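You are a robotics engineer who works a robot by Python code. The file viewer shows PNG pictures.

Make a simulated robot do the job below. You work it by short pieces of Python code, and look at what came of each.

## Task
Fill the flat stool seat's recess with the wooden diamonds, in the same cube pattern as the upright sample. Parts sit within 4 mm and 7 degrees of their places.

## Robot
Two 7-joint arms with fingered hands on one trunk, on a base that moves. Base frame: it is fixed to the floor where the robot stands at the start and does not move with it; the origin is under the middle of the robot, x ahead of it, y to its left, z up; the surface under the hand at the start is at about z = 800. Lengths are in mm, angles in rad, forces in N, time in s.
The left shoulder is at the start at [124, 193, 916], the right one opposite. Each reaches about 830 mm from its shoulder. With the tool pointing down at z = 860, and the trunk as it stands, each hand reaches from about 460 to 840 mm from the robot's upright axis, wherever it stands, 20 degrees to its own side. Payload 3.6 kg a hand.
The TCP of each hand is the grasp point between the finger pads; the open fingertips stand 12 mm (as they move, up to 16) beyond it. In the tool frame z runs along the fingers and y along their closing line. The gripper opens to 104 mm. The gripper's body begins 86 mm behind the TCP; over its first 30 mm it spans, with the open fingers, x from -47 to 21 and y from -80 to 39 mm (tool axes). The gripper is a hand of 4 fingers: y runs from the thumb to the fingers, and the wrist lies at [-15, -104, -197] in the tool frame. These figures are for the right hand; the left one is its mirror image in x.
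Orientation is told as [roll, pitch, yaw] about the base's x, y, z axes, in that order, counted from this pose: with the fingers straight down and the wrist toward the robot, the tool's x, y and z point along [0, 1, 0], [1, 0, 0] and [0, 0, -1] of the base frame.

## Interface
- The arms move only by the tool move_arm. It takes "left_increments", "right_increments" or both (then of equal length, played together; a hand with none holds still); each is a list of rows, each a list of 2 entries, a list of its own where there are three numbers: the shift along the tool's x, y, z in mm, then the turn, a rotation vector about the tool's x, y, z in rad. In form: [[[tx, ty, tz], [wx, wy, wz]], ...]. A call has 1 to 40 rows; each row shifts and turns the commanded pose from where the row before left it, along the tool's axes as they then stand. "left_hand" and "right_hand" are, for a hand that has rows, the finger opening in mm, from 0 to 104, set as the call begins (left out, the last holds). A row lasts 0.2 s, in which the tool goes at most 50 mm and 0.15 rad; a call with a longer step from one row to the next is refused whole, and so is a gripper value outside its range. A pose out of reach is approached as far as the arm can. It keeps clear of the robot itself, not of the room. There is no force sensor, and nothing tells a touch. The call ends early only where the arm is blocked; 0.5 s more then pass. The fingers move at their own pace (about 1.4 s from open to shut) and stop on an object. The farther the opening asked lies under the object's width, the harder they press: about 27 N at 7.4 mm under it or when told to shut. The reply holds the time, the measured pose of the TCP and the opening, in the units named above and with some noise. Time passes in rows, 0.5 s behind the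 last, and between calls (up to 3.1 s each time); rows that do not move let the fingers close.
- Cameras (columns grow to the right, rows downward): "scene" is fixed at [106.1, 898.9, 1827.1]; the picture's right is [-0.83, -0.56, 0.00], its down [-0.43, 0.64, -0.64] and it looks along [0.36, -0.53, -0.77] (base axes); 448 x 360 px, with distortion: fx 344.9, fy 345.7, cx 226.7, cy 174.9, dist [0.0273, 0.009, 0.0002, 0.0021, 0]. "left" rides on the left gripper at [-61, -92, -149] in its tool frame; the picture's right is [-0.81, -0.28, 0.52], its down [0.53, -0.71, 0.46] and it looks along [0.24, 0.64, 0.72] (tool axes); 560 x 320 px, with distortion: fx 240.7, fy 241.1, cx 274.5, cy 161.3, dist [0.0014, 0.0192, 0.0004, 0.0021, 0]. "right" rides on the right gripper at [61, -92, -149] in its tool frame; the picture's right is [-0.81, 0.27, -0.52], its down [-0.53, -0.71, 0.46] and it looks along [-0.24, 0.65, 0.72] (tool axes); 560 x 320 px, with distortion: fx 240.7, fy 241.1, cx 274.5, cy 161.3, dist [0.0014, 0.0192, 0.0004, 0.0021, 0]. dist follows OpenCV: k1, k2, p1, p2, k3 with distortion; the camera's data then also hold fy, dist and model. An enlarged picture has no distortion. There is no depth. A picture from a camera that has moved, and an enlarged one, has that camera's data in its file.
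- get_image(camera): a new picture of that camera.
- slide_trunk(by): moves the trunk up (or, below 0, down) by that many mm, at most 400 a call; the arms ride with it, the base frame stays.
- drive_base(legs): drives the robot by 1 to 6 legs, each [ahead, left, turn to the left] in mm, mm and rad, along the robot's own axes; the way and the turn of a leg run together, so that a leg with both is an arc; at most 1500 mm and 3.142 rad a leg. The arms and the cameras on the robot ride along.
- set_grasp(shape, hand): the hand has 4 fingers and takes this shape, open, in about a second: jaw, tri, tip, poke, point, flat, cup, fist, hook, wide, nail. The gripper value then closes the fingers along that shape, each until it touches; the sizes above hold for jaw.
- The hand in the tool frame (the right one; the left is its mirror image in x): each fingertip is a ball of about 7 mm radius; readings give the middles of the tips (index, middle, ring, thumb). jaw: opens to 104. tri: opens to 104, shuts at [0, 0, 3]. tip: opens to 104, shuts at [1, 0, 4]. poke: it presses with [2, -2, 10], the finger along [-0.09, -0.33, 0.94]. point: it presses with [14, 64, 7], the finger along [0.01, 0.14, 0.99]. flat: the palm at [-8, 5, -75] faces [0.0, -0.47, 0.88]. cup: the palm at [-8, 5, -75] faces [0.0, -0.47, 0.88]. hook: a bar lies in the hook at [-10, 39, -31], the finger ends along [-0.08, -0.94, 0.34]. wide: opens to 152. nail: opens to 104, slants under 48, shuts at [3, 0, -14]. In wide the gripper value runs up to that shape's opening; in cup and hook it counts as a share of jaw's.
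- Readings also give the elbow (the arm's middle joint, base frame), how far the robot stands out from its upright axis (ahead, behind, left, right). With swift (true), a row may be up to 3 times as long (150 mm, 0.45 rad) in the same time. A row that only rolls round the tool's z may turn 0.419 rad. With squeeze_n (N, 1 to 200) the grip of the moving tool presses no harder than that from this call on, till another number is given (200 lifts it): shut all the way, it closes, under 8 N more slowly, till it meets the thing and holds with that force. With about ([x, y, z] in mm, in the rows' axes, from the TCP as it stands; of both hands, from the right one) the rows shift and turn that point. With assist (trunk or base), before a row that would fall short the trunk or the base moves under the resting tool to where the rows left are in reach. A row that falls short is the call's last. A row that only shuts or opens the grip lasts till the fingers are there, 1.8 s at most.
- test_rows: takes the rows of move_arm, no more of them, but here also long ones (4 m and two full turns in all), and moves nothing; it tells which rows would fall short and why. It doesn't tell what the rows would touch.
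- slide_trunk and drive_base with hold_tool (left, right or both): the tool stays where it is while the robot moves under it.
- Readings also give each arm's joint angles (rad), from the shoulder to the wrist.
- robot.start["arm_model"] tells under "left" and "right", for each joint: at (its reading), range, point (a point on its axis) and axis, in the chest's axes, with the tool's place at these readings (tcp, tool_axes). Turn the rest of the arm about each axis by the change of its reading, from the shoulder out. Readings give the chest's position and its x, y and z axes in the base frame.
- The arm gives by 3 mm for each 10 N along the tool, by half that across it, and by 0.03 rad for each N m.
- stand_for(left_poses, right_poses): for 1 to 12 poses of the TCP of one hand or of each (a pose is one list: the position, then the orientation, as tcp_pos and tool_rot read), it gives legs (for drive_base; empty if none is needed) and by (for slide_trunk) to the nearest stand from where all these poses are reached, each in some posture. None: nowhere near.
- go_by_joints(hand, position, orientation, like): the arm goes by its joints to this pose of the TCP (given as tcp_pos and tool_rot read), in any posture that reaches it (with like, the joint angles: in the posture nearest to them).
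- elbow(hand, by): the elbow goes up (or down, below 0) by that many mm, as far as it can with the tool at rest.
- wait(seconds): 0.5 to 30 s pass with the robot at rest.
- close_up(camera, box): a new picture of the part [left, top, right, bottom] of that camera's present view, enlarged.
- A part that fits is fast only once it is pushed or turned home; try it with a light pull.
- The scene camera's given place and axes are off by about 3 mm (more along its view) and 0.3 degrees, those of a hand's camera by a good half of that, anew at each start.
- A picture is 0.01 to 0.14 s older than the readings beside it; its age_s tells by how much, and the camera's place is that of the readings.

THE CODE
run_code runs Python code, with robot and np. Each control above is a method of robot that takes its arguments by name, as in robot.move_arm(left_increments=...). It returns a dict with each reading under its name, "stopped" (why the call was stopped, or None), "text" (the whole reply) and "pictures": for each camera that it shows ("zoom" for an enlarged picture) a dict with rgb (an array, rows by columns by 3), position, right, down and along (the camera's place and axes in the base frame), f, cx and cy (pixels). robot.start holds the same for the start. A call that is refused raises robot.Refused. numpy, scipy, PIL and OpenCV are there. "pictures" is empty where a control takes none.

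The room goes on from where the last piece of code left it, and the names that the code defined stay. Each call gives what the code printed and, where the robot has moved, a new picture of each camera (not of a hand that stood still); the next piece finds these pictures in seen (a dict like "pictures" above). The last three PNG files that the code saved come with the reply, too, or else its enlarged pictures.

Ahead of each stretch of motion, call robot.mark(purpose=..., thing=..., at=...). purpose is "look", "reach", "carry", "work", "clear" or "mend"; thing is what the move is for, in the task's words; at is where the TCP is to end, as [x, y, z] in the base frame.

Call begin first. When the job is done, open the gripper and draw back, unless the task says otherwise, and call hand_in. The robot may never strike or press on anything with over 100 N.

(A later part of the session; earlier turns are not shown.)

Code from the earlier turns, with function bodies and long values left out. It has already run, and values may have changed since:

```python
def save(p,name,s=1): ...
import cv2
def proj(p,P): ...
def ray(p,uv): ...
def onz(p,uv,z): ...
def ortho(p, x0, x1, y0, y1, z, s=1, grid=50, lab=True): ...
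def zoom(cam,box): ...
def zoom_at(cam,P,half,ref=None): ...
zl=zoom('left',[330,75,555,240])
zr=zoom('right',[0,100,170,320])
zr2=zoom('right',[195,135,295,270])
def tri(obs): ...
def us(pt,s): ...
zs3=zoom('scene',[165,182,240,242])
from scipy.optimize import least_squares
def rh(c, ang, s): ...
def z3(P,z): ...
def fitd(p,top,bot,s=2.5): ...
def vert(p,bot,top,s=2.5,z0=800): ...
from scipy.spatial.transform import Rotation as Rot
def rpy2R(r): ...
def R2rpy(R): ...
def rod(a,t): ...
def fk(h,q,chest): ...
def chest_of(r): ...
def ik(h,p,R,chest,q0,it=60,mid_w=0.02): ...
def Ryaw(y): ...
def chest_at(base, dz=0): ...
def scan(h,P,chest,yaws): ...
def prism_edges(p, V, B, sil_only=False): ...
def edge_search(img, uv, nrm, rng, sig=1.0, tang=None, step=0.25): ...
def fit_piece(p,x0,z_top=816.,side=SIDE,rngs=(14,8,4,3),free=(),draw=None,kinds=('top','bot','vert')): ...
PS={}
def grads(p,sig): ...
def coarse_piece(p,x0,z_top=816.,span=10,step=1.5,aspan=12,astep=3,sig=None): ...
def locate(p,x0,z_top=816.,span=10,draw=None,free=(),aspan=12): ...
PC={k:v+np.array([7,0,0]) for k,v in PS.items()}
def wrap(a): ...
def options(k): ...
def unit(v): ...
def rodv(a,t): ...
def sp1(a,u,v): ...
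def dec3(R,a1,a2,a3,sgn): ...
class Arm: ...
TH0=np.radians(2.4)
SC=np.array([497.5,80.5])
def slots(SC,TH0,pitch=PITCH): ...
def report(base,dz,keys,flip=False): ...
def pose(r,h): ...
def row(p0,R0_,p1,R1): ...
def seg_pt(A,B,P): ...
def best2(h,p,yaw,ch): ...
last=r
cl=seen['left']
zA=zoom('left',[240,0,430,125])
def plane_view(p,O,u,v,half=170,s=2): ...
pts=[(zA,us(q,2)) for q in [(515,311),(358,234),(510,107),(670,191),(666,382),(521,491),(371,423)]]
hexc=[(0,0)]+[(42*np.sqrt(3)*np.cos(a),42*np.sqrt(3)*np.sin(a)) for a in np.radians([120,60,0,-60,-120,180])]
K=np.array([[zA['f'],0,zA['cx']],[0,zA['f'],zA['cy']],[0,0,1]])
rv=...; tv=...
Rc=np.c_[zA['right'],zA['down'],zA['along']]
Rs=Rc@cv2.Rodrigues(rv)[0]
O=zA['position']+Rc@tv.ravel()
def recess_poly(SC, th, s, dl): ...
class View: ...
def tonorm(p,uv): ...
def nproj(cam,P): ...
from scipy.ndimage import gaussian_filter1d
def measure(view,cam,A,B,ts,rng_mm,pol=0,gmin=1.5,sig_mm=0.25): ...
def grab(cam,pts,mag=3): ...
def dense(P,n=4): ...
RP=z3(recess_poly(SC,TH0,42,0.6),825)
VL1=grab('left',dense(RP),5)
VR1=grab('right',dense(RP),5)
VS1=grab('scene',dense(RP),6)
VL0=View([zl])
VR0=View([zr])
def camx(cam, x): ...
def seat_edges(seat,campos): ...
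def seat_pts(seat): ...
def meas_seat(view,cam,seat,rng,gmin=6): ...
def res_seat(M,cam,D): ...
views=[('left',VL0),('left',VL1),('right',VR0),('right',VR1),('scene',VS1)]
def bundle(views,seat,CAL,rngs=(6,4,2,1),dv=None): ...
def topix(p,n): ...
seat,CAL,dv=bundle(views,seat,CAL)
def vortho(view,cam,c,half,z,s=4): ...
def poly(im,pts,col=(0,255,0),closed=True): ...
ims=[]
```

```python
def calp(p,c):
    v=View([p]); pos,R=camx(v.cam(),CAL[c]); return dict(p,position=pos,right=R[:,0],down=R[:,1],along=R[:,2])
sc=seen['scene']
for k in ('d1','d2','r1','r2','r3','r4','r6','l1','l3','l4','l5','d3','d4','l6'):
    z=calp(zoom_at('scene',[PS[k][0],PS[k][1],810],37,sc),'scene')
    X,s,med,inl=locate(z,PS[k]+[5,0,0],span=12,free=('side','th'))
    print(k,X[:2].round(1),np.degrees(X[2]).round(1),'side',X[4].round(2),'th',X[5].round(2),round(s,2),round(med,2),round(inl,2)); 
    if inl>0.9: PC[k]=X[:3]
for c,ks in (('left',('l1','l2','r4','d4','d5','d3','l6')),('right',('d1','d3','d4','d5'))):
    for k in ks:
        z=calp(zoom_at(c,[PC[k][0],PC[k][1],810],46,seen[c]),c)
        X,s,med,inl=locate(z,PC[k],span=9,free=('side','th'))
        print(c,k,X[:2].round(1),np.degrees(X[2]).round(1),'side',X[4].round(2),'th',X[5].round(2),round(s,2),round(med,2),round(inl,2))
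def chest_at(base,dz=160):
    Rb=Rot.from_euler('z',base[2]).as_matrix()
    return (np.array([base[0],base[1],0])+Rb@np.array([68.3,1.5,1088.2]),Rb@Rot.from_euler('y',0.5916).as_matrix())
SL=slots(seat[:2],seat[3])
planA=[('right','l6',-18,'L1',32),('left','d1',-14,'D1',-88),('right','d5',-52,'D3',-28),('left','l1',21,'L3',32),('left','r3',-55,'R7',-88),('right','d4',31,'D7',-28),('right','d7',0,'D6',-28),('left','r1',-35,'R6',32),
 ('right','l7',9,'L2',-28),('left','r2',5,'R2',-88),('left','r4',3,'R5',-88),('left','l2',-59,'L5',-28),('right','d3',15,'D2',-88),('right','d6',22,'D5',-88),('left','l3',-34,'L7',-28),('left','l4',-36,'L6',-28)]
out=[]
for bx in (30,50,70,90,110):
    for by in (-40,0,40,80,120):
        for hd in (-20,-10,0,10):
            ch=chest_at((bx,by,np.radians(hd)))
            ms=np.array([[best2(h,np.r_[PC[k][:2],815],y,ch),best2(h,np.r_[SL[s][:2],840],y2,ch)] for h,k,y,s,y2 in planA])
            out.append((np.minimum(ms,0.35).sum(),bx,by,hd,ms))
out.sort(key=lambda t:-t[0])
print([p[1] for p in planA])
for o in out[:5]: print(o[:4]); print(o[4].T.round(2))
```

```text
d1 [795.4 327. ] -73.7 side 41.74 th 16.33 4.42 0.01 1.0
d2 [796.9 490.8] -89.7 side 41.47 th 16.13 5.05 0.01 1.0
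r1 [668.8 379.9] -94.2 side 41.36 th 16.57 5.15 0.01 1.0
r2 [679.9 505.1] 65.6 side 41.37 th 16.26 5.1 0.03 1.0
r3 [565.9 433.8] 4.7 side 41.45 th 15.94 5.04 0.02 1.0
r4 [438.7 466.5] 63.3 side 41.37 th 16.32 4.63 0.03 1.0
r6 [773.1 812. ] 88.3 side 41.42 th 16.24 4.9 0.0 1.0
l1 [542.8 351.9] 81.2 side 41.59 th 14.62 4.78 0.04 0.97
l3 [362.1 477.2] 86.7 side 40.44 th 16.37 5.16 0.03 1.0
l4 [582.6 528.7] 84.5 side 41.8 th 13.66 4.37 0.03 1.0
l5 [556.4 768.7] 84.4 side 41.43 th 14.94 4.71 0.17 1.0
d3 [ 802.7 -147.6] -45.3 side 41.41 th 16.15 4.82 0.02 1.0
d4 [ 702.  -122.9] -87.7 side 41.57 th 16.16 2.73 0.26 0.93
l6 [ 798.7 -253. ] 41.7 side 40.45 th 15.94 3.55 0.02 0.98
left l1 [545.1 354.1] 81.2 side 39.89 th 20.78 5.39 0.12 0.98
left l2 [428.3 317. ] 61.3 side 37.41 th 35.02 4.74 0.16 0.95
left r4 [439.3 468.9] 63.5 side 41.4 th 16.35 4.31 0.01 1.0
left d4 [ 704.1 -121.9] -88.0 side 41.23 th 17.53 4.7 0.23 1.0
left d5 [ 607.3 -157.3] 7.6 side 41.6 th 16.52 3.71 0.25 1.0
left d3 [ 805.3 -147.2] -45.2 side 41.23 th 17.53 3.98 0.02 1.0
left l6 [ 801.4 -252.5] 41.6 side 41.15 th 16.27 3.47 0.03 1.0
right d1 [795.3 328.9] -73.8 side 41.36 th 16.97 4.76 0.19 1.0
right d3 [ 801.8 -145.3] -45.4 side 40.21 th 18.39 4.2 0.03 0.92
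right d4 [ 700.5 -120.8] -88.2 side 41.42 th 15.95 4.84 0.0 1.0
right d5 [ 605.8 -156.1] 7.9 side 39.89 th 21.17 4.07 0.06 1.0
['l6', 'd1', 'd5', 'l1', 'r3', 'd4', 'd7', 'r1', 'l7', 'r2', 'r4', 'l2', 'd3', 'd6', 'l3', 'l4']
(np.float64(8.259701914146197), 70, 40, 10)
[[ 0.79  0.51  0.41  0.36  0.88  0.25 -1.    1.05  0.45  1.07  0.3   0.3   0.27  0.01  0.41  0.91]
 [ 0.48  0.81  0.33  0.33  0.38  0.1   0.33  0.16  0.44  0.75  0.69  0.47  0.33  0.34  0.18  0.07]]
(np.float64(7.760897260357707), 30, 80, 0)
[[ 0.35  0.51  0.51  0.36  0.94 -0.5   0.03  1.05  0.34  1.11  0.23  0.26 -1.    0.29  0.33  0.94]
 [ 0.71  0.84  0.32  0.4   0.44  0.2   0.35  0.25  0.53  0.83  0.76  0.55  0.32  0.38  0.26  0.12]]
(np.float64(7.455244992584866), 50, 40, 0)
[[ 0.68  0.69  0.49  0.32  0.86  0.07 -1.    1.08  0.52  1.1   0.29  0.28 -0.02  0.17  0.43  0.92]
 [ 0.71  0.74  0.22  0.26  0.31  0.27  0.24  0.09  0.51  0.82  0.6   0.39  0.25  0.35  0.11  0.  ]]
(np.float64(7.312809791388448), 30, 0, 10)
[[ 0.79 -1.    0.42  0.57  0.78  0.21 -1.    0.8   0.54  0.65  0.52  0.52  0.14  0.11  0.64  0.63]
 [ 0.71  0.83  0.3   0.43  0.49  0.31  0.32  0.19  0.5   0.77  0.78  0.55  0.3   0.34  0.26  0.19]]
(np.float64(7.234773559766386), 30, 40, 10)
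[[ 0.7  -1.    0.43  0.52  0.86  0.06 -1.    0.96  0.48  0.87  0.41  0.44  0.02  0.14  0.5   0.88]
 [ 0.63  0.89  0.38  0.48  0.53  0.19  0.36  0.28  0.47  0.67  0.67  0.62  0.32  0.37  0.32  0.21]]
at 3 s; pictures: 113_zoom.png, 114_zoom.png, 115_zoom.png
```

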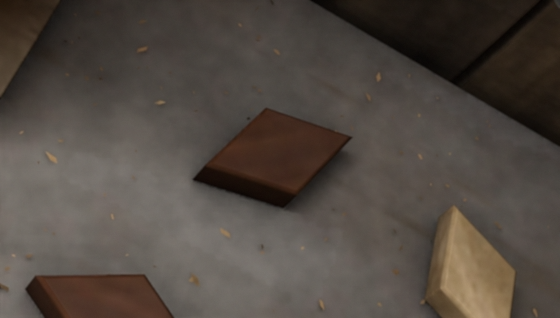

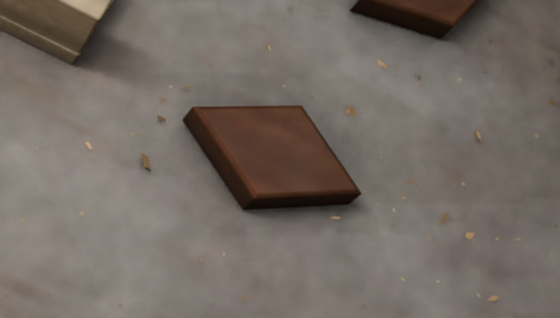

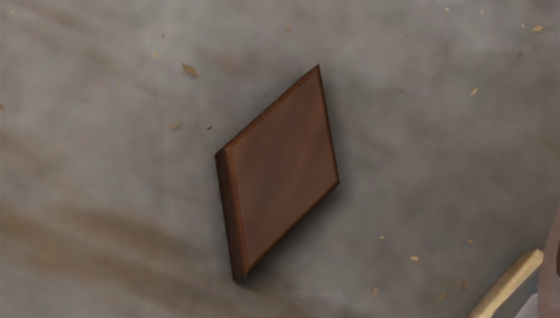

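```python
PC['l2']=np.array([425.5,314,np.radians(61.4)]); PC['d5']=np.array([606,-157,np.radians(7.8)]); PC['d4']=np.array([702,-122,np.radians(-88)]); PC['l7']=np.array([601,-268,np.radians(-50.8)])
PC['r5']=np.array([795,600,np.radians(-47)]); PC['r7']=np.array([727,711,np.radians(-84)])
def rep2(base,keys,sl=True):
    ch=chest_at(base); print('STAND',base)
    for k in keys:
        h='left' if PC[k][1]>80 else 'right'
        print(k,PC[k][:2].round(0),' '.join('%s%4d:%5.2f'%(c,n,best2(h,np.r_[PC[k][:2],815],n,ch)) for c,n in options(k)))
    if sl:
        for s in SL:
            ys={'L':(32,-28),'D':(-28,-88),'R':(32,-88)}[s[0]]
            print(s,SL[s][:2].round(0),' '.join('%s%4d:%5.2f'%(h[0],y,best2(h,np.r_[SL[s][:2],840],y,ch)) for h in ('left','right') for y in ys))
rep2((0,0,0),sorted(PC))
print([(y,round(best2('right',[410,-245,815],y,chest_at((0,0,0))),2)) for y in range(-100,100,20)])
rep2((70,0,0),['d1','d3','l6','d4','d2'],False)
z=zoom_at('right',[495,-174,810],46,seen['right']); im=z['rgb'].copy(); print(locate(calp(z,'right'),PC['d6'],draw=im,aspan=21)); save(im,'a.png')
```

```text
STAND (0, 0, 0)
d1 [795. 327.] +  46:-1.00 - -13:-1.00
d2 [797. 491.] +  30:-1.00 - -29:-1.00
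d3 [ 803. -148.] +  74:-1.00 +-105:-1.00 -  14:-1.00
d4 [ 702. -122.] +  32:-0.10 - -28: 0.74
d5 [ 606. -157.] + -52: 0.48 -  67:-0.50 --112: 0.27
d6 [ 495. -174.] +  82: 0.06 + -97: 0.32 -  22: 0.33
d7 [ 410. -245.] + -60: 0.10 + 120: 0.14 -  60: 0.16 --120: 0.27
l1 [543. 352.] +  21: 0.56 - -38: 0.89
l2 [426. 314.] +   1: 0.13 - -58: 0.52 - 121:-0.07
l3 [362. 477.] +  26: 0.27 - -33: 0.67
l4 [583. 529.] +  24: 1.09 - -35: 0.58
l5 [556. 769.] +  24:-1.00 - -35:-1.00
l6 [ 799. -253.] + -18:-1.00 - -78:-1.00 - 101:-1.00
l7 [ 601. -268.] +  69:-0.50 +-110: 0.28 -   9: 0.56
r1 [669. 380.] +  25: 0.94 - -34: 0.81
r2 [680. 505.] +   5: 0.63 - -54:-1.00
r3 [566. 434.] + -55: 0.78 + 124: 0.28 -  64: 0.58 --115:-1.00
r4 [439. 467.] +   3: 0.54 - -56: 0.75 - 123: 0.19
r5 [795. 600.] +  73:-1.00 +-107:-1.00 -  13:-1.00
r6 [773. 812.] +  28:-1.00 - -31:-1.00
r7 [727. 711.] +  36:-1.00 - -24:-1.00
L1 [579. 121.] l  32: 0.57 l -28: 0.68 r  32: 0.58 r -28: 0.26
D1 [547. 137.] l -28: 0.53 l -88: 0.83 r -28: 0.23 r -88:-1.00
R1 [548. 101.] l  32: 0.52 l -88: 0.89 r  32: 0.67 r -88:-0.10
L2 [582.  48.] l  32: 0.55 l -28: 0.73 r  32: 0.75 r -28: 0.46
D2 [550.  65.] l -28: 0.57 l -88: 0.91 r -28: 0.41 r -88: 0.07
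R2 [552.  28.] l  32: 0.53 l -88: 0.91 r  32: 0.70 r -88: 0.18
L3 [514. 154.] l  32: 0.40 l -28: 0.40 r  32: 0.53 r -28: 0.19
D3 [482. 171.] l -28: 0.28 l -88: 0.71 r -28: 0.13 r -88:-0.33
R3 [484. 135.] l  32: 0.30 l -88: 0.69 r  32: 0.60 r -88:-0.06
L5 [521.   9.] l  32: 0.47 l -28: 0.51 r  32: 0.55 r -28: 0.51
D5 [489.  26.] l -28: 0.37 l -88: 0.73 r -28: 0.49 r -88: 0.26
R5 [491. -11.] l  32: 0.47 l -88: 0.77 r  32: 0.40 r -88: 0.31
L6 [453. 115.] l  32: 0.22 l -28: 0.16 r  32: 0.52 r -28: 0.28
D6 [421. 132.] l -28: 0.04 l -88: 0.42 r -28: 0.20 r -88: 0.01
R6 [423.  95.] l  32: 0.15 l -88: 0.42 r  32: 0.37 r -88: 0.11
L7 [457.  42.] l  32: 0.37 l -28: 0.23 r  32: 0.36 r -28: 0.43
D7 [424.  59.] l -28: 0.09 l -88: 0.43 r -28: 0.39 r -88: 0.18
R7 [426.  23.] l  32: 0.32 l -88: 0.46 r  32: 0.22 r -88: 0.29
L4 [518.  81.] l  32: 0.46 l -28: 0.43 r  32: 0.67 r -28: 0.39
D4 [485.  98.] l -28: 0.29 l -88: 0.69 r -28: 0.33 r -88: 0.06
R4 [487.  62.] l  32: 0.43 l -88: 0.70 r  32: 0.51 r -88: 0.15
[(-100, np.float64(0.28)), (-80, np.float64(0.23)), (-60, np.float64(0.1)), (-40, np.float64(0.01)), (-20, -1), (0, -1), (20, np.float64(0.07)), (40, np.float64(0.13)), (60, np.float64(0.16)), (80, np.float64(0.18))]
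STAND (70, 0, 0)
d1 [795. 327.] +  46: 0.80 - -13: 0.79
d3 [ 803. -148.] +  74:-1.00 +-105:-1.00 -  14: 0.26
l6 [ 799. -253.] + -18: 0.77 - -78:-1.00 - 101:-1.00
d4 [ 702. -122.] +  32: 0.29 - -28: 0.64
d2 [797. 491.] +  30:-1.00 - -29:-1.00
(array([ 491.186, -173.845,   -0.649,  816.   ,   41.   ,   16.   ]), np.float64(2.1411015772048927), 0.18995848796972217, 1.0)
at 3 s; pictures: a.png
```

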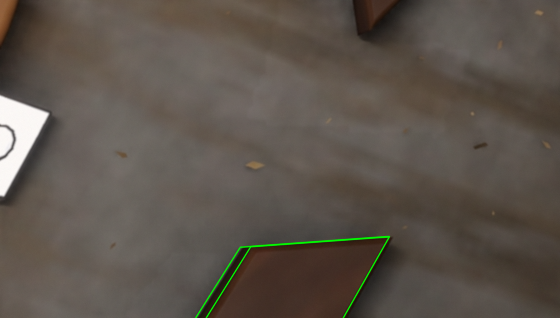

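```python
from scipy.interpolate import CubicSpline
CMD={h:pose(last,h) for h in ('left','right')}
CMD['left']=(CMD['left'][0],Ryaw(0)); CMD['right']=(CMD['right'][0],Ryaw(0))
def yaw_of(R): return R2rpy(R)[2]
def fillet(P,rad):
    P=[np.array(p,float) for p in P]; out=[P[0]]
    for i in range(1,len(P)-1):
        a,b,c=P[i-1],P[i],P[i+1]; la,lc=np.linalg.norm(b-a),np.linalg.norm(c-b)
        ra=min(rad,la*(0.7 if i==1 else 0.5)); rc=min(rad,lc*(0.7 if i==len(P)-2 else 0.5))
        A=b+(a-b)/la*ra; C=b+(c-b)/lc*rc
        for t in np.linspace(0,1,12): out.append((1-t)**2*A+2*t*(1-t)*b+t*t*C)
    out.append(P[-1]); return np.array(out)
def path(h,way,R1=None,vmax=45.,wmax=0.14,rad=60,turn=(0.0,1.0),nmin=2,acc=0.3):
    p0,Rs=CMD[h]; R1=Rs if R1 is None else R1
    P=fillet([p0]+list(way),rad); s=np.r_[0,np.cumsum(np.linalg.norm(np.diff(P,axis=0),axis=1))]+np.arange(len(P))*1e-9
    rv=Rot.from_matrix(Rs.T@R1).as_rotvec()
    tt=np.linspace(0,1,401); vel=np.minimum(1,np.minimum(tt,1-tt)/acc+0.12); U=np.r_[0,np.cumsum((vel[1:]+vel[:-1])/2)]; U/=U[-1]
    for n in range(nmin,41):
        u=np.interp(np.arange(n+1)/n,tt,U); Q=np.stack([np.interp(u*s[-1],s,P[:,k]) for k in range(3)],1)
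        w=np.clip((u-turn[0])/(turn[1]-turn[0]),0,1)
        if np.linalg.norm(np.diff(Q,axis=0),axis=1).max()<=vmax and (np.diff(w)*np.linalg.norm(rv)).max()<=wmax: break
    return [(Q[i],Rs@Rot.from_rotvec(rv*w[i]).as_matrix()) for i in range(1,n+1)]
def rows_of(h,poses):
    out=[]; p,R=CMD[h]
    for q,S in poses: out.append(row(p,R,q,S)); p,R=q,S
    return out
def go(h,poses,opening=None,squeeze=None,test=True,show=True):
    global last
    rows=rows_of(h,poses); kw={h+'_increments':rows}
    if test and len(rows)>4:
        t=robot.test_rows(**kw)['text']
        if 'every row is in reach' not in t: raise RuntimeError(t)
    if opening is not None: kw[h+'_hand']=float(opening)
    if squeeze is not None: kw['squeeze_n']=float(squeeze)
    r=robot.move_arm(**kw); last=r; CMD[h]=poses[-1]; p,R=pose(r,h)
    if show: print(h,'t',r['time_s'],'n',len(rows),'tcp',p,'err',(p-CMD[h][0]).round(2),'rot err',(Rot.from_matrix(R@CMD[h][1].T).as_rotvec()*1000).round(1),'w',r[h+'_width'],'stop',r['stopped'])
    if r['stopped']: print(r['text']); raise RuntimeError('stopped: '+str(r['stopped']))
    return r
k='r3'; yw=PC[k][2]-np.radians(60); tgt=np.r_[PC[k][:2],862]
robot.mark(purpose='reach',thing='red wooden diamond',at=tgt.tolist())
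r=robot.set_grasp(shape='tri',hand='left'); print(r['left_fingertips'],r['left_width'])
r=go('left',path('left',[[tgt[0]-20,tgt[1]-30,960],tgt],Ryaw(yw),rad=120),opening=56)
print(r['text'])
```

```text
[[-9.0, 58.6, 3.2], [8.9, 58.6, 3.2], [24.7, -7.5, -51.1], [0.1, -58.6, 2.5]] 101.9
left t 6.5 n 12 tcp [564.8 432.9 863. ] err [-1.09 -0.9   1.  ] rot err [-1.7  2.5 -3.4] w 55.0 stop None
time_s: 6.5
left_tcp_pos: [564.8, 432.9, 863.0]
left_tool_rot: [-0.003, 0.0, -0.968]
left_width: 55.0
left_shape: tri
left_fingertips: [[-9.2, 35.1, 4.4], [8.2, 34.1, 3.5], [25.2, -7.5, -55.0], [0.4, -35.8, 2.5]]
left_joint angles: [1.792, 1.119, -1.03, 1.044, 1.908, -1.379, -1.124]
left_elbow: [238.5, 464.0, 1041.8]
right_tcp_pos: [555.8, -118.9, 1200.1]
right_tool_rot: [-0.003, 0.001, -0.001]
right_width: 103.6
right_shape: jaw
right_fingertips: [[6.4, 57.7, 2.8], [-11.2, 59.6, 4.5], [-28.4, 58.7, 0.5], [-0.3, -58.6, 1.5]]
right_joint angles: [2.585, 0.515, -1.121, 1.452, -1.812, 1.881, -2.285]
right_elbow: [340.7, -323.1, 1209.5]
left joints allow a turn about the tool's z of: [0.524, -3.665]
trunk travel left (down, up): [-310.0, 226.0]
robot x, y, heading: [0.9, -1.0, -0.003]
stands out: [632.0, 282.0, 603.0, 401.0]
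chest position: [70.3, 0.1, 1093.2]
chest axes: [[0.8324, 0.0, -0.5542], [0.0, 1.0, 0.0], [0.5542, 0.0, 0.8324]]
at 6 s; pictures: scene, left
```

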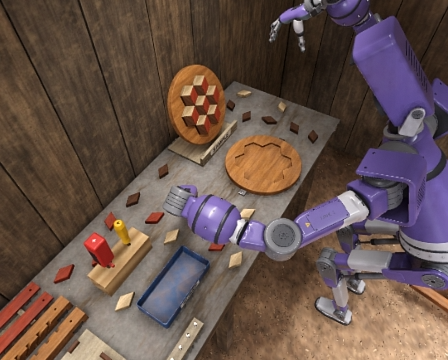

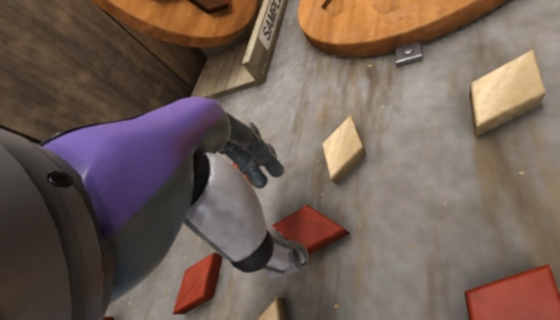

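```python
z=zoom('left',[265,195,358,248+10]); save(z,'a.png',2.5)
z=zoom('left',[225,130,330,280]); save(z,'b.png',2.5)
z=zoom('left',[462,45,555,140]); save(z,'c.png',2.5)
sc=seen['scene']
for k,g,asp in (('d6',[491,-174,-0.649],12),('d7',[405,-240,0],90),('l7',PC['l7'],12),('l2',PC['l2'],12),('d5',PC['d5'],12)):
    z=calp(zoom_at('scene',[g[0],g[1],810],37,sc),'scene')
    X,s,med,inl=locate(z,np.array(g,float),span=24 if k=='d7' else 10,aspan=asp); PC[k]=X[:3]
    print(k,X[:2].round(1),np.degrees(X[2]).round(1),round(s,2),round(med,2),round(inl,2))
VS2=grab('scene',dense(RP),6)
```

```text
d6 [ 493.3 -176.6] -38.1 4.32 0.25 0.94
d7 [ 406.4 -220.6] -58.7 1.19 0.27 0.89
l7 [ 601.4 -268.4] -50.8 3.54 0.29 1.0
l2 [426.1 312. ] 61.4 4.1 0.06 0.92
d5 [ 605.9 -157.9] 8.0 4.61 0.44 1.0
at 6 s; pictures: a.png, b.png, c.png
```

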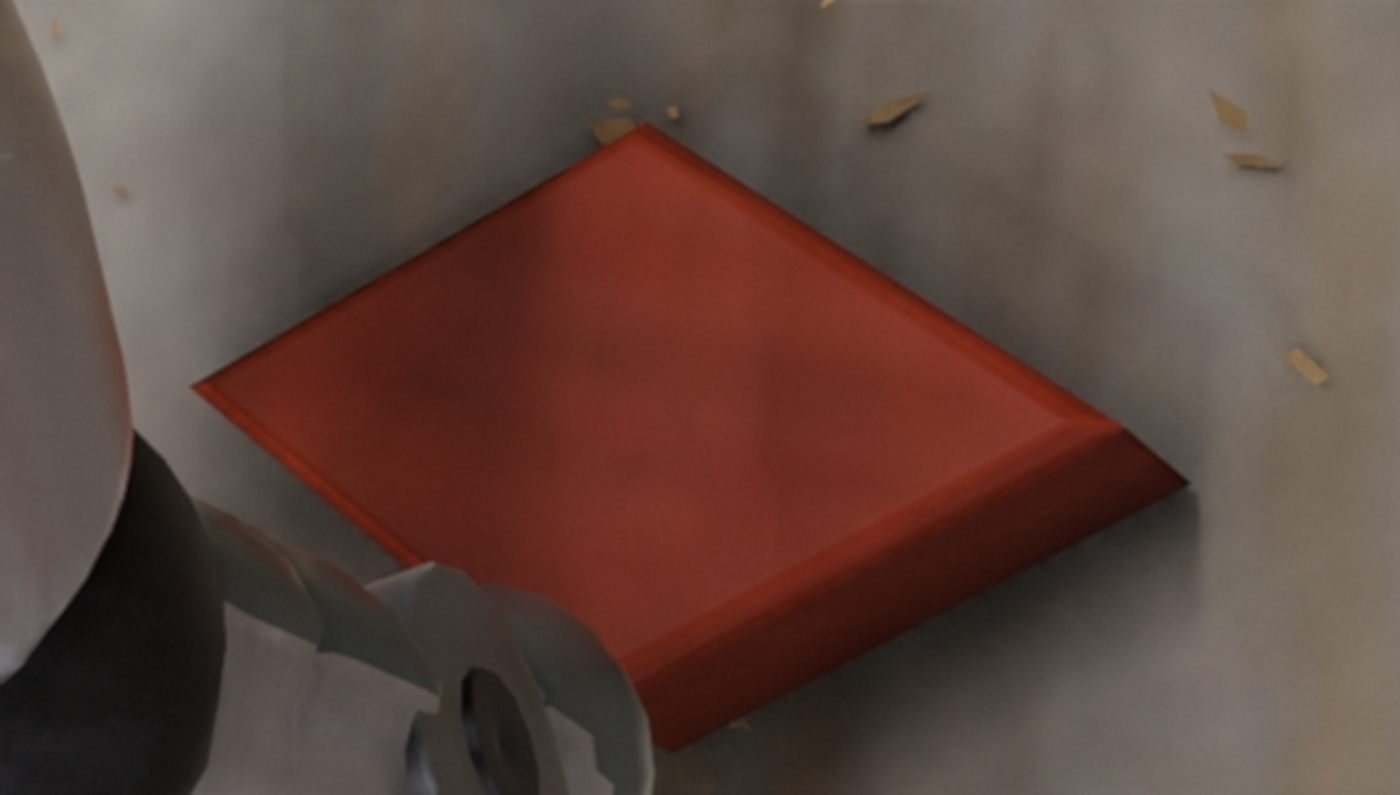

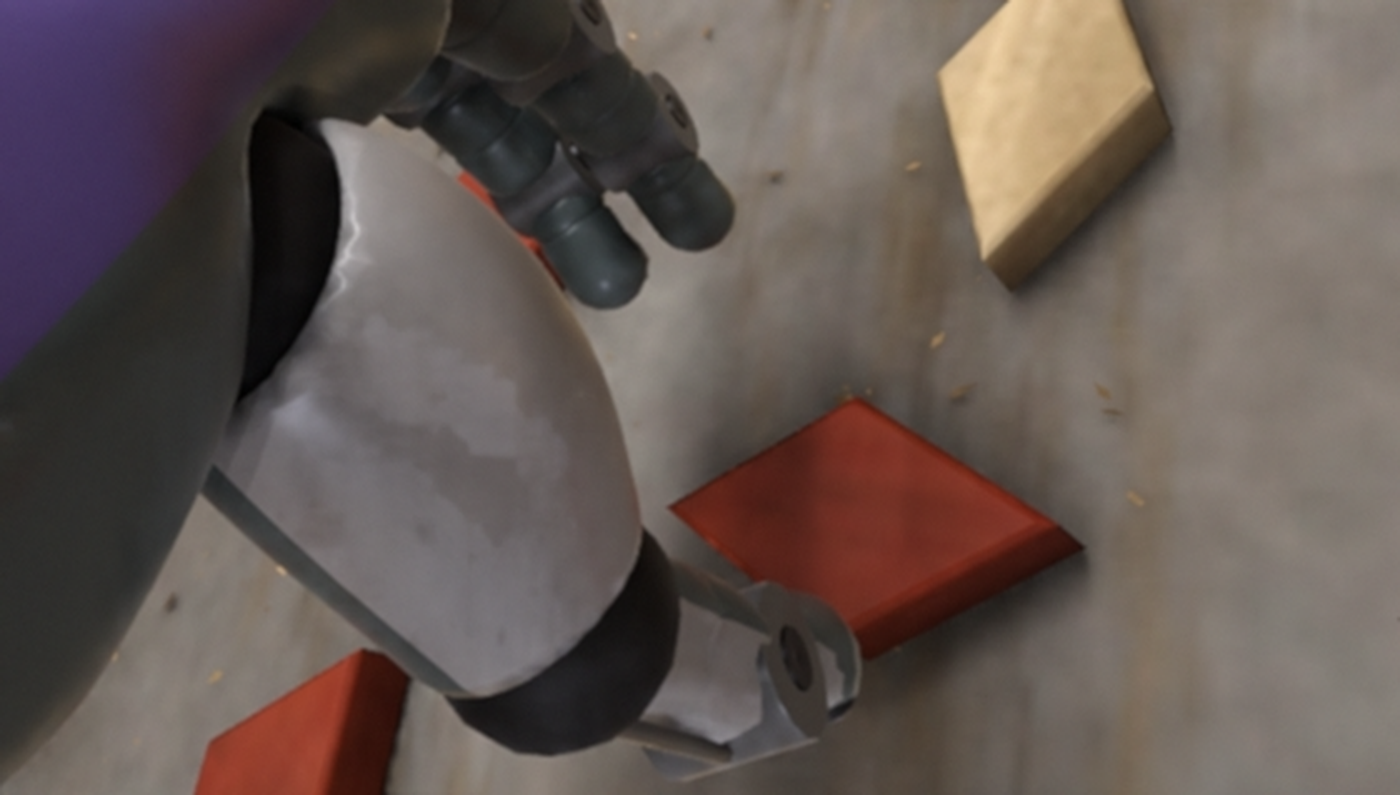

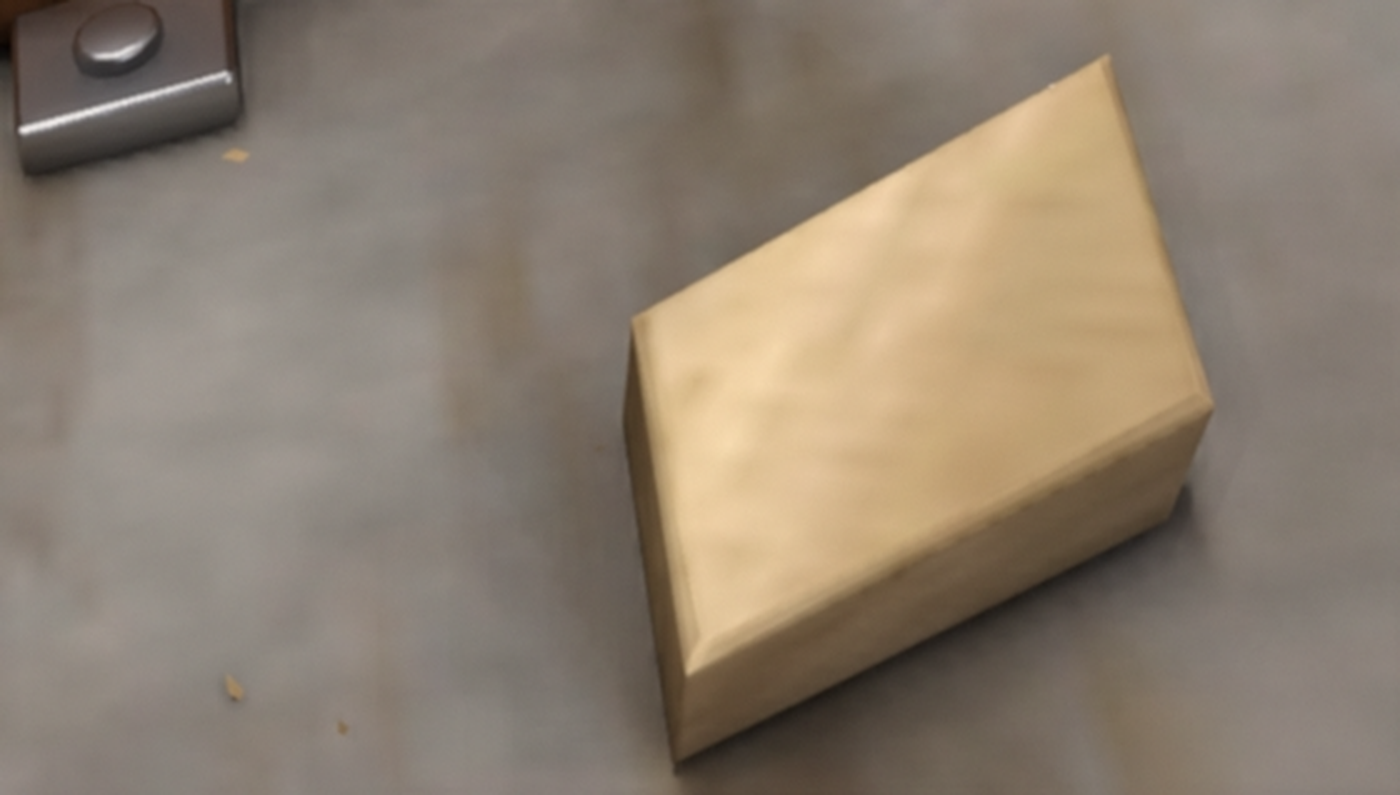

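```python
SH=dict(side=41.35,th=16.0,rho=1.6)
def piece_frame(x):  # x: cx,cy,ztop,ang,rx,ry
    return np.array(x[:3],float),Rot.from_rotvec([x[4],x[5],0]).as_matrix()@Rot.from_euler('z',x[3]).as_matrix()
def piece_edges(F,campos,sh,which=None):
    o,R=F; c=R.T@(campos-o); V=rh([0,0],0,sh['side']); rho=sh['rho']; E={}
    d=unit(np.roll(V,-1,0)-V); n=np.c_[d[:,1],-d[:,0]]; vis=((c[:2]-V)*n).sum(1)>0
    for i in range(4):
        j=(i+1)%4
        if (which is None and vis[i]) or (which is not None and ('B',i) in which):
            E['B',i]=(np.r_[V[i],-sh['th']],np.r_[V[j],-sh['th']])
        if (which is None and not vis[i]) or (which is not None and ('T',i) in which):
            a=(c[:2]-V[i])@n[i]+rho; b=c[2]+rho; ph=np.arctan2(b,a)-np.arccos(rho/np.hypot(a,b)); ph=np.clip(ph,0,np.pi/2)
            off=n[i]*rho*(np.cos(ph)-1); z=rho*(np.sin(ph)-1)
            E['T',i]=(np.r_[V[i]+off+d[i]*1.5,z],np.r_[V[j]+off-d[i]*1.5,z])
        if (which is None and vis[i]!=vis[i-1]) or (which is not None and ('V',i) in which):
            E['V',i]=(np.r_[V[i],-rho],np.r_[V[i],-sh['th']])
    return {k:(o+R@a,o+R@b) for k,(a,b) in E.items()}
def meas_piece(view,cam,F,rng,mask=None,sh=None,gmin=5):
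    M=[]
    for k,(A,B) in piece_edges(F,cam[0],sh or SH).items():
        ts=np.linspace(.05,.95,19) if k[0]!='V' else np.linspace(.2,.8,4)
        if mask is not None: ts=ts[mask(A+ts[:,None]*(B-A))]
        if not len(ts): continue
        ts,n,nr,G,dep=measure(view,cam,A,B,ts,rng,0,gmin,sig_mm=0.15)
        if len(ts): M.append((k,ts,n,nr,dep))
    return M
def res_piece(M,cam,F,sh=None):
    if not M: return np.zeros(0)
    E=piece_edges(F,cam[0],sh or SH,[m[0] for m in M])
    P=np.concatenate([E[k][0]+ts[:,None]*(E[k][1]-E[k][0]) for k,ts,*_ in M])
    return ((nproj(cam,P)-np.concatenate([m[2] for m in M]))*np.concatenate([m[3] for m in M])).sum(1)*np.concatenate([m[4] for m in M])
def rob(r,sg): r=r/sg; return np.sign(r)*np.sqrt(np.log1p(r*r))*0.7
def fit_pc(view,cam,x0,sd,rngs=(3,1.5,0.8),mask=None,prior=None):
    x=np.array(x0,float); prior=x.copy() if prior is None else np.array(prior,float); sd=np.array(sd,float)
    for rng in rngs:
        M=meas_piece(view,cam,piece_frame(x),rng,mask)
        f=lambda y:np.r_[rob(res_piece(M,cam,piece_frame(y)),max(0.1,rng/6)),(y-prior)/sd]
        s=least_squares(f,x,x_scale=[1,1,1,.03,.03,.03]); x=s.x
    r=res_piece(M,cam,piece_frame(x)); i=0; info={}
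    for m in M:
        rr=r[i:i+len(m[1])]; i+=len(m[1]); g=np.abs(rr)<0.25; info[m[0][0]+str(m[0][1])]='%d/%d'%(g.sum(),len(g))
    return x,info,np.sqrt(np.diag(np.linalg.inv(s.jac.T@s.jac))),M
def pts_of(x,m=6): 
    r=rh(x[:2],x[3],41.4+m); return np.r_[z3(dense(r,2),x[2]),z3(dense(r,2),x[2]-16)]
VH={}; XH={}
for k in ('r3','l1','l2','r4','r1'):
    x0=np.array([PC[k][0],PC[k][1],816.5,PC[k][2],0,0]); v=grab('left',pts_of(x0),6); cam=camx(v.cam(),CAL['left'])
    p=calp(v.pics[-1],'left'); xc,_=coarse_piece(p,PC[k],816.5,span=6,step=0.75,aspan=4,astep=1); x0[[0,1,3]]=xc
    x,info,sd,M=fit_pc(v,cam,x0,[5,5,3,.1,.002,.002]); VH[k]=v; XH[k]=x
    print(k,x[:3].round(2),np.degrees(x[3]).round(2),info,sd[:3].round(2))
# shape fit
ks=list(XH); 
for it in range(2):
    Ms={k:meas_piece(VH[k],camx(VH[k].cam(),CAL['left']),piece_frame(XH[k]),0.8) for k in ks}
    def f(y):
        sh=dict(side=y[0],th=y[1],rho=y[2]); out=[]
        for i,k in enumerate(ks):
            q=y[4+3*i:7+3*i]; out.append(rob(res_piece(Ms[k],camx(VH[k].cam(),CAL['left']),piece_frame([q[0],q[1],y[3],q[2],0,0]),sh),0.1))
        return np.concatenate(out+[[(y[3]-816.5)/1.0,(y[1]-16)/0.2]])
    s=least_squares(f,np.r_[SH['side'],SH['th'],SH['rho'],816.5,np.concatenate([XH[k][[0,1,3]] for k in ks])])
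    print(s.x[:4],np.sqrt(np.diag(np.linalg.inv(s.jac.T@s.jac)))[:4])
z=zoom('scene',[280,105,340,153]); save(z,'a.png',2); zd7=z
```

```text
r3 [564.4  434.66 818.68] 4.69 {'T0': '12/13', 'B1': '19/19', 'V1': '1/2', 'T2': '19/19', 'V2': '4/4', 'T3': '19/19'} [0.11 0.05 0.23]
l1 [542.59 352.36 817.21] 81.74 {'B0': '19/19', 'V0': '4/4', 'B1': '9/19', 'T2': '19/19', 'V2': '1/4', 'T3': '15/19'} [0.14 0.18 0.32]
l2 [425.16 313.28 818.97] 61.61 {'B0': '19/19', 'T1': '19/19', 'V1': '4/4', 'T2': '19/19', 'B3': '19/19', 'V3': '4/4'} [0.04 0.12 0.16]
r4 [437.12 466.6  811.11] 63.47 {'T1': '10/10', 'T2': '19/19', 'B3': '4/5', 'V3': '4/4'} [0.07 0.08 0.39]
r1 [664.21 375.57 816.9 ] -92.29 {'T0': '6/10', 'V0': '1/1', 'B2': '0/1', 'V2': '1/2', 'B3': '2/5'} [0.75 0.41 0.71]
[ 41.776  16.016   1.338 816.536] [0.208 0.181 0.31  0.985]
[ 41.776  16.016   1.338 816.536] [0.208 0.181 0.31  0.985]
at 6 s; pictures: a.png
```

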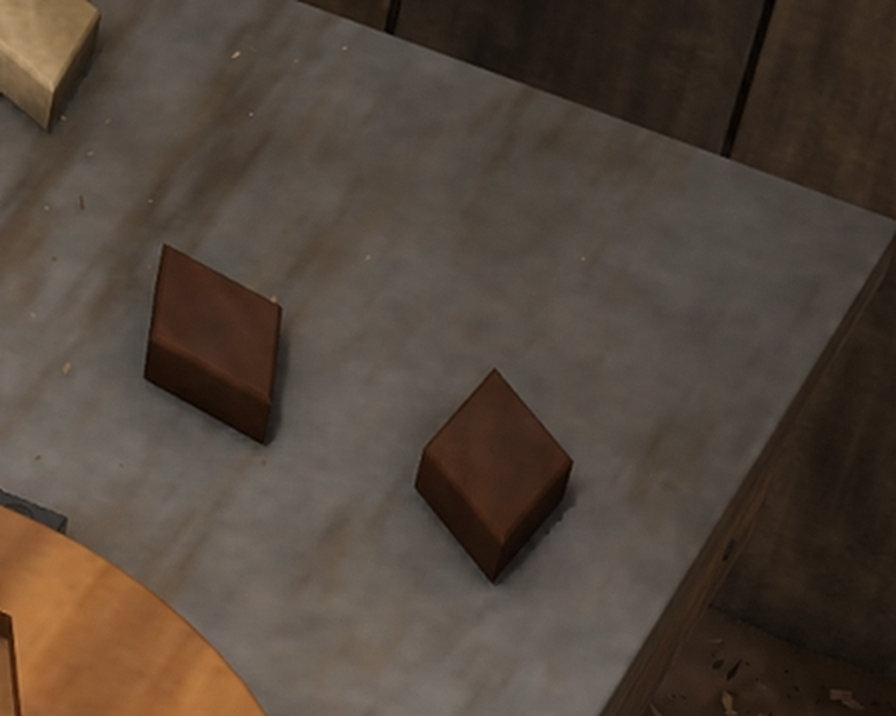

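```python
g=onz(calp(zd7,'scene'),us((497,455),2),816); z=calp(zd7,'scene'); X,s,med,inl=locate(z,np.array([g[0],g[1],np.radians(-55)]),span=6,aspan=21); PC['d7']=X[:3]; print('d7',X[:2],np.degrees(X[2]),s,inl)
for k in XH:
    if k!='r1': PC[k]=XH[k][[0,1,3]]
SH.update(side=41.6,rho=1.4)
def x6(k,z=816.5): return np.array([PC[k][0],PC[k][1],z,PC[k][2],0,0])
VSall=View([p for k in ('d1','d2','r1','r2','r6','l5','d3','d4','d5','d6','d7','l6','l7') for p in [zoom_at('scene',[PC[k][0],PC[k][1],810],37,sc)]]+VS2.pics[:-1])
VH1=View([p for k in ('r3','l1','l2','r4') for p in VH[k].pics[:-1]]+grab('left',dense(RP),4).pics[:-1])
OBSV=[('left',VL0,True,[]),('left',VL1,True,[]),('right',VR0,True,[]),('right',VR1,True,[]),('right',View([zr2]),False,['d3','d4','d5']),
      ('scene',VSall,True,['d1','d2','r1','r2','r6','l5','d3','d4','d5','d6','d7','l6','l7']),('scene',View([zs3]),False,['r1','l1','r3']),('left',VH1,False,['r3','l1','l2','r4'])]
# same camera pose shares one noise term
grp=[0,1,2,3,2,4,4,5]
def bundle2(OBSV,grp,seat,CAL,ztop,rngs=(3,1.5,0.8),fixs=False):
    ks=sorted({k for o in OBSV for k in o[3]}); XP=np.array([PC[k] for k in ks]); ng=max(grp)+1; dv=np.zeros((ng,6)); shp=np.array([SH['side'],SH['th'],SH['rho'],ztop])
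    sdv=np.array([np.r_[[.4]*3,[.0012]*3]*(0.01 if OBSV[grp.index(g)][0]=='scene' else 1) for g in range(ng)])
    def un(y): return y[:7],{'left':y[7:13],'right':y[13:19],'scene':y[19:25]},y[25:29],y[29:29+6*ng].reshape(-1,6),y[29+6*ng:].reshape(-1,3)
    for rng in rngs:
        sh=dict(side=shp[0],th=shp[1],rho=shp[2]); Ms=[]
        for (c,v,s_,pk),g in zip(OBSV,grp):
            cam=camx(camx(v.cam(),CAL[c]),dv[g])
            Ms.append((meas_seat(v,cam,seat,rng) if s_ else [],{k:meas_piece(v,cam,piece_frame([*XP[ks.index(k)][:2],shp[3],XP[ks.index(k)][2],0,0]),rng,sh=sh) for k in pk}))
        def f(y):
            s,C,shp,d,XP=un(y); D=seat_pts(s); sh=dict(side=shp[0],th=shp[1],rho=shp[2]); out=[]
            Fs={k:piece_frame([*XP[i][:2],shp[3],XP[i][2],0,0]) for i,k in enumerate(ks)}
            for (c,v,s_,pk),g,(M1,M2) in zip(OBSV,grp,Ms):
                cam=camx(camx(v.cam(),C[c]),d[g]); sg=max(0.12,rng/6)
                out.append(rob(res_seat(M1,cam,D),sg)*0.6)
                for k in pk: out.append(rob(res_piece(M2[k],cam,Fs[k],sh),sg)*0.6)
            return np.concatenate(out+[C['left']/np.r_[[1.5]*3,[.003]*3],C['right']/np.r_[[1.5]*3,[.003]*3],C['scene']/np.r_[3,3,6,[.005]*3],(d/sdv).ravel(),[(s[4]-42)/(0.01 if fixs else 1)]])
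        y0=np.r_[seat,CAL['left'],CAL['right'],CAL['scene'],shp,dv.ravel(),XP.ravel()]
        xs=np.r_[1,1,1,.01,.1,.1,.1,np.tile([1,1,1,.003,.003,.003],3),.1,.1,.1,1,np.tile([1,1,1,.003,.003,.003],ng),np.tile([1,1,.02],len(ks))]
        s=least_squares(f,y0,x_scale=xs,max_nfev=12); seat,CAL,shp,dv,XP=un(s.x)
    sd=np.sqrt(np.diag(np.linalg.inv(s.jac.T@s.jac))); print('seat',seat,'sd',sd[:7]); print('shape',shp,'sd',sd[25:29])
    for i,c in enumerate(CAL): print(c,CAL[c][:3],CAL[c][3:]*1000,'sd',sd[7+6*i:10+6*i])
    print(np.c_[dv[:,:3],dv[:,3:]*1000].round(2))
    return seat,CAL,shp,dv,dict(zip(ks,XP))
import time; t=time.time()
seat2,CAL2,shp,dv2,XP=bundle2(OBSV,grp,seat,CAL,816.5); print(time.time()-t)
for k,v in XP.items(): print(k,v[:2].round(1),np.degrees(v[2]).round(1))
```

```text
d7 [ 402.556 -172.463] -62.87162736985131 4.140866066512031 1.0
seat [496.387  80.331 825.537   0.046  42.16    0.063   8.517] sd [0.609 0.623 1.242 0.002 0.073 0.049 0.054]
shape [ 41.519  16.673   2.102 818.413] sd [0.088 0.399 0.612 1.38 ]
left [-0.253  0.003  1.216] [-1.942  2.953  0.28 ] sd [0.829 0.842 0.901]
right [ 0.829  1.294 -1.895] [-0.964 -0.767 -2.264] sd [0.887 0.929 0.938]
scene [0.003 2.47  0.614] [ 3.69  -1.967 -2.266] sd [1.599 1.169 1.988]
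[[ 0.03 -0.08 -0.03  0.2  -0.38 -0.22]
 [ 0.13  0.1   0.29 -0.68  1.03  0.3 ]
 [-0.11  0.42 -0.07 -1.94  0.33 -0.49]
 [ 0.17 -0.33 -0.07  1.79 -0.46  0.13]
 [-0.    0.    0.    0.   -0.   -0.  ]
 [-0.17 -0.02 -0.17  0.17 -0.19 -0.04]]
118.52468872070312
d1 [794.2 328.6] -74.0
d2 [795.6 492.3] -89.7
d3 [ 801.8 -145.9] -45.3
d4 [ 700.9 -121.1] -88.1
d5 [ 605.1 -156.5] 7.7
d6 [ 491.8 -174.3] -36.9
d7 [ 402.1 -170.8] -62.7
l1 [541.8 353.1] 81.1
l2 [424.7 313. ] 61.5
l5 [555.4 769.9] 84.7
l6 [ 797.1 -250.6] 41.3
l7 [ 600.2 -265.7] -50.3
r1 [667.5 381.3] -94.1
r2 [678.7 506.4] 65.7
r3 [564.6 435.1] 4.8
r4 [437.  467.7] 63.4
r6 [771.8 813.3] 88.3
at 6 s; pictures: 166_zoom.png, 167_zoom.png, 169_zoom.png
```

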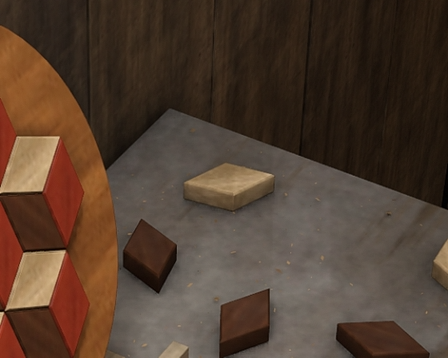

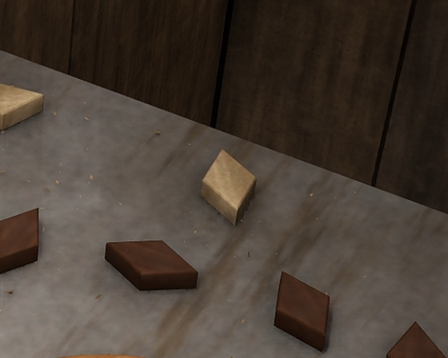

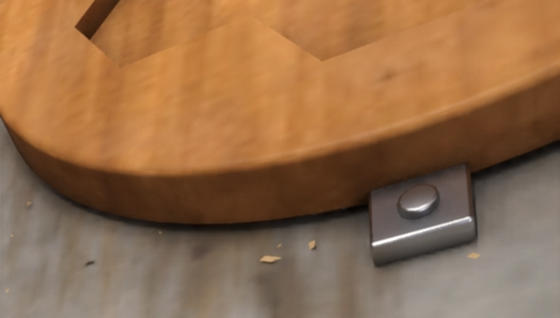

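```python
seat,CAL=seat2,CAL2; PC.update(XP); SH.update(side=41.5,th=16.3,rho=1.8); ZT=818.0
def tips_world(r,h):
    p,R=pose(r,h); return p+np.array(r[h+'_fingertips'])@R.T
def draw_tips(z,cam,T,s=2.5,rad=7):
    im=cv2.resize(z['rgb'],None,fx=s,fy=s,interpolation=cv2.INTER_CUBIC)
    for t in T:
        d=unit(t-cam[0]); a=unit(np.cross(d,[1,0,0])); b=np.cross(d,a); an=np.linspace(0,2*np.pi,60)
        P=t+rad*(np.cos(an)[:,None]*a+np.sin(an)[:,None]*b); poly(im,(topix(z,nproj(cam,P))+.5)*s-.5)
    return im
T=tips_world(last,'left')[[0,1,3]]; print(T)
z=zoom_at('left',T[:2].mean(0),46,seen['left']); cam=camx(View([z]).cam(),CAL['left']); save(draw_tips(z,cam,T),'a.png')
z=zoom_at('left',T[2],46,seen['left']); save(draw_tips(z,cam,T),'b.png')
z=zoom_at('right',T[2],46,seen['right']); save(z,'c.png')
```

```text
[[577.111 398.763 858.628]
 [590.879 409.453 859.475]
 [544.827 462.613 860.499]]
at 6 s; pictures: a.png, b.png, c.png
```

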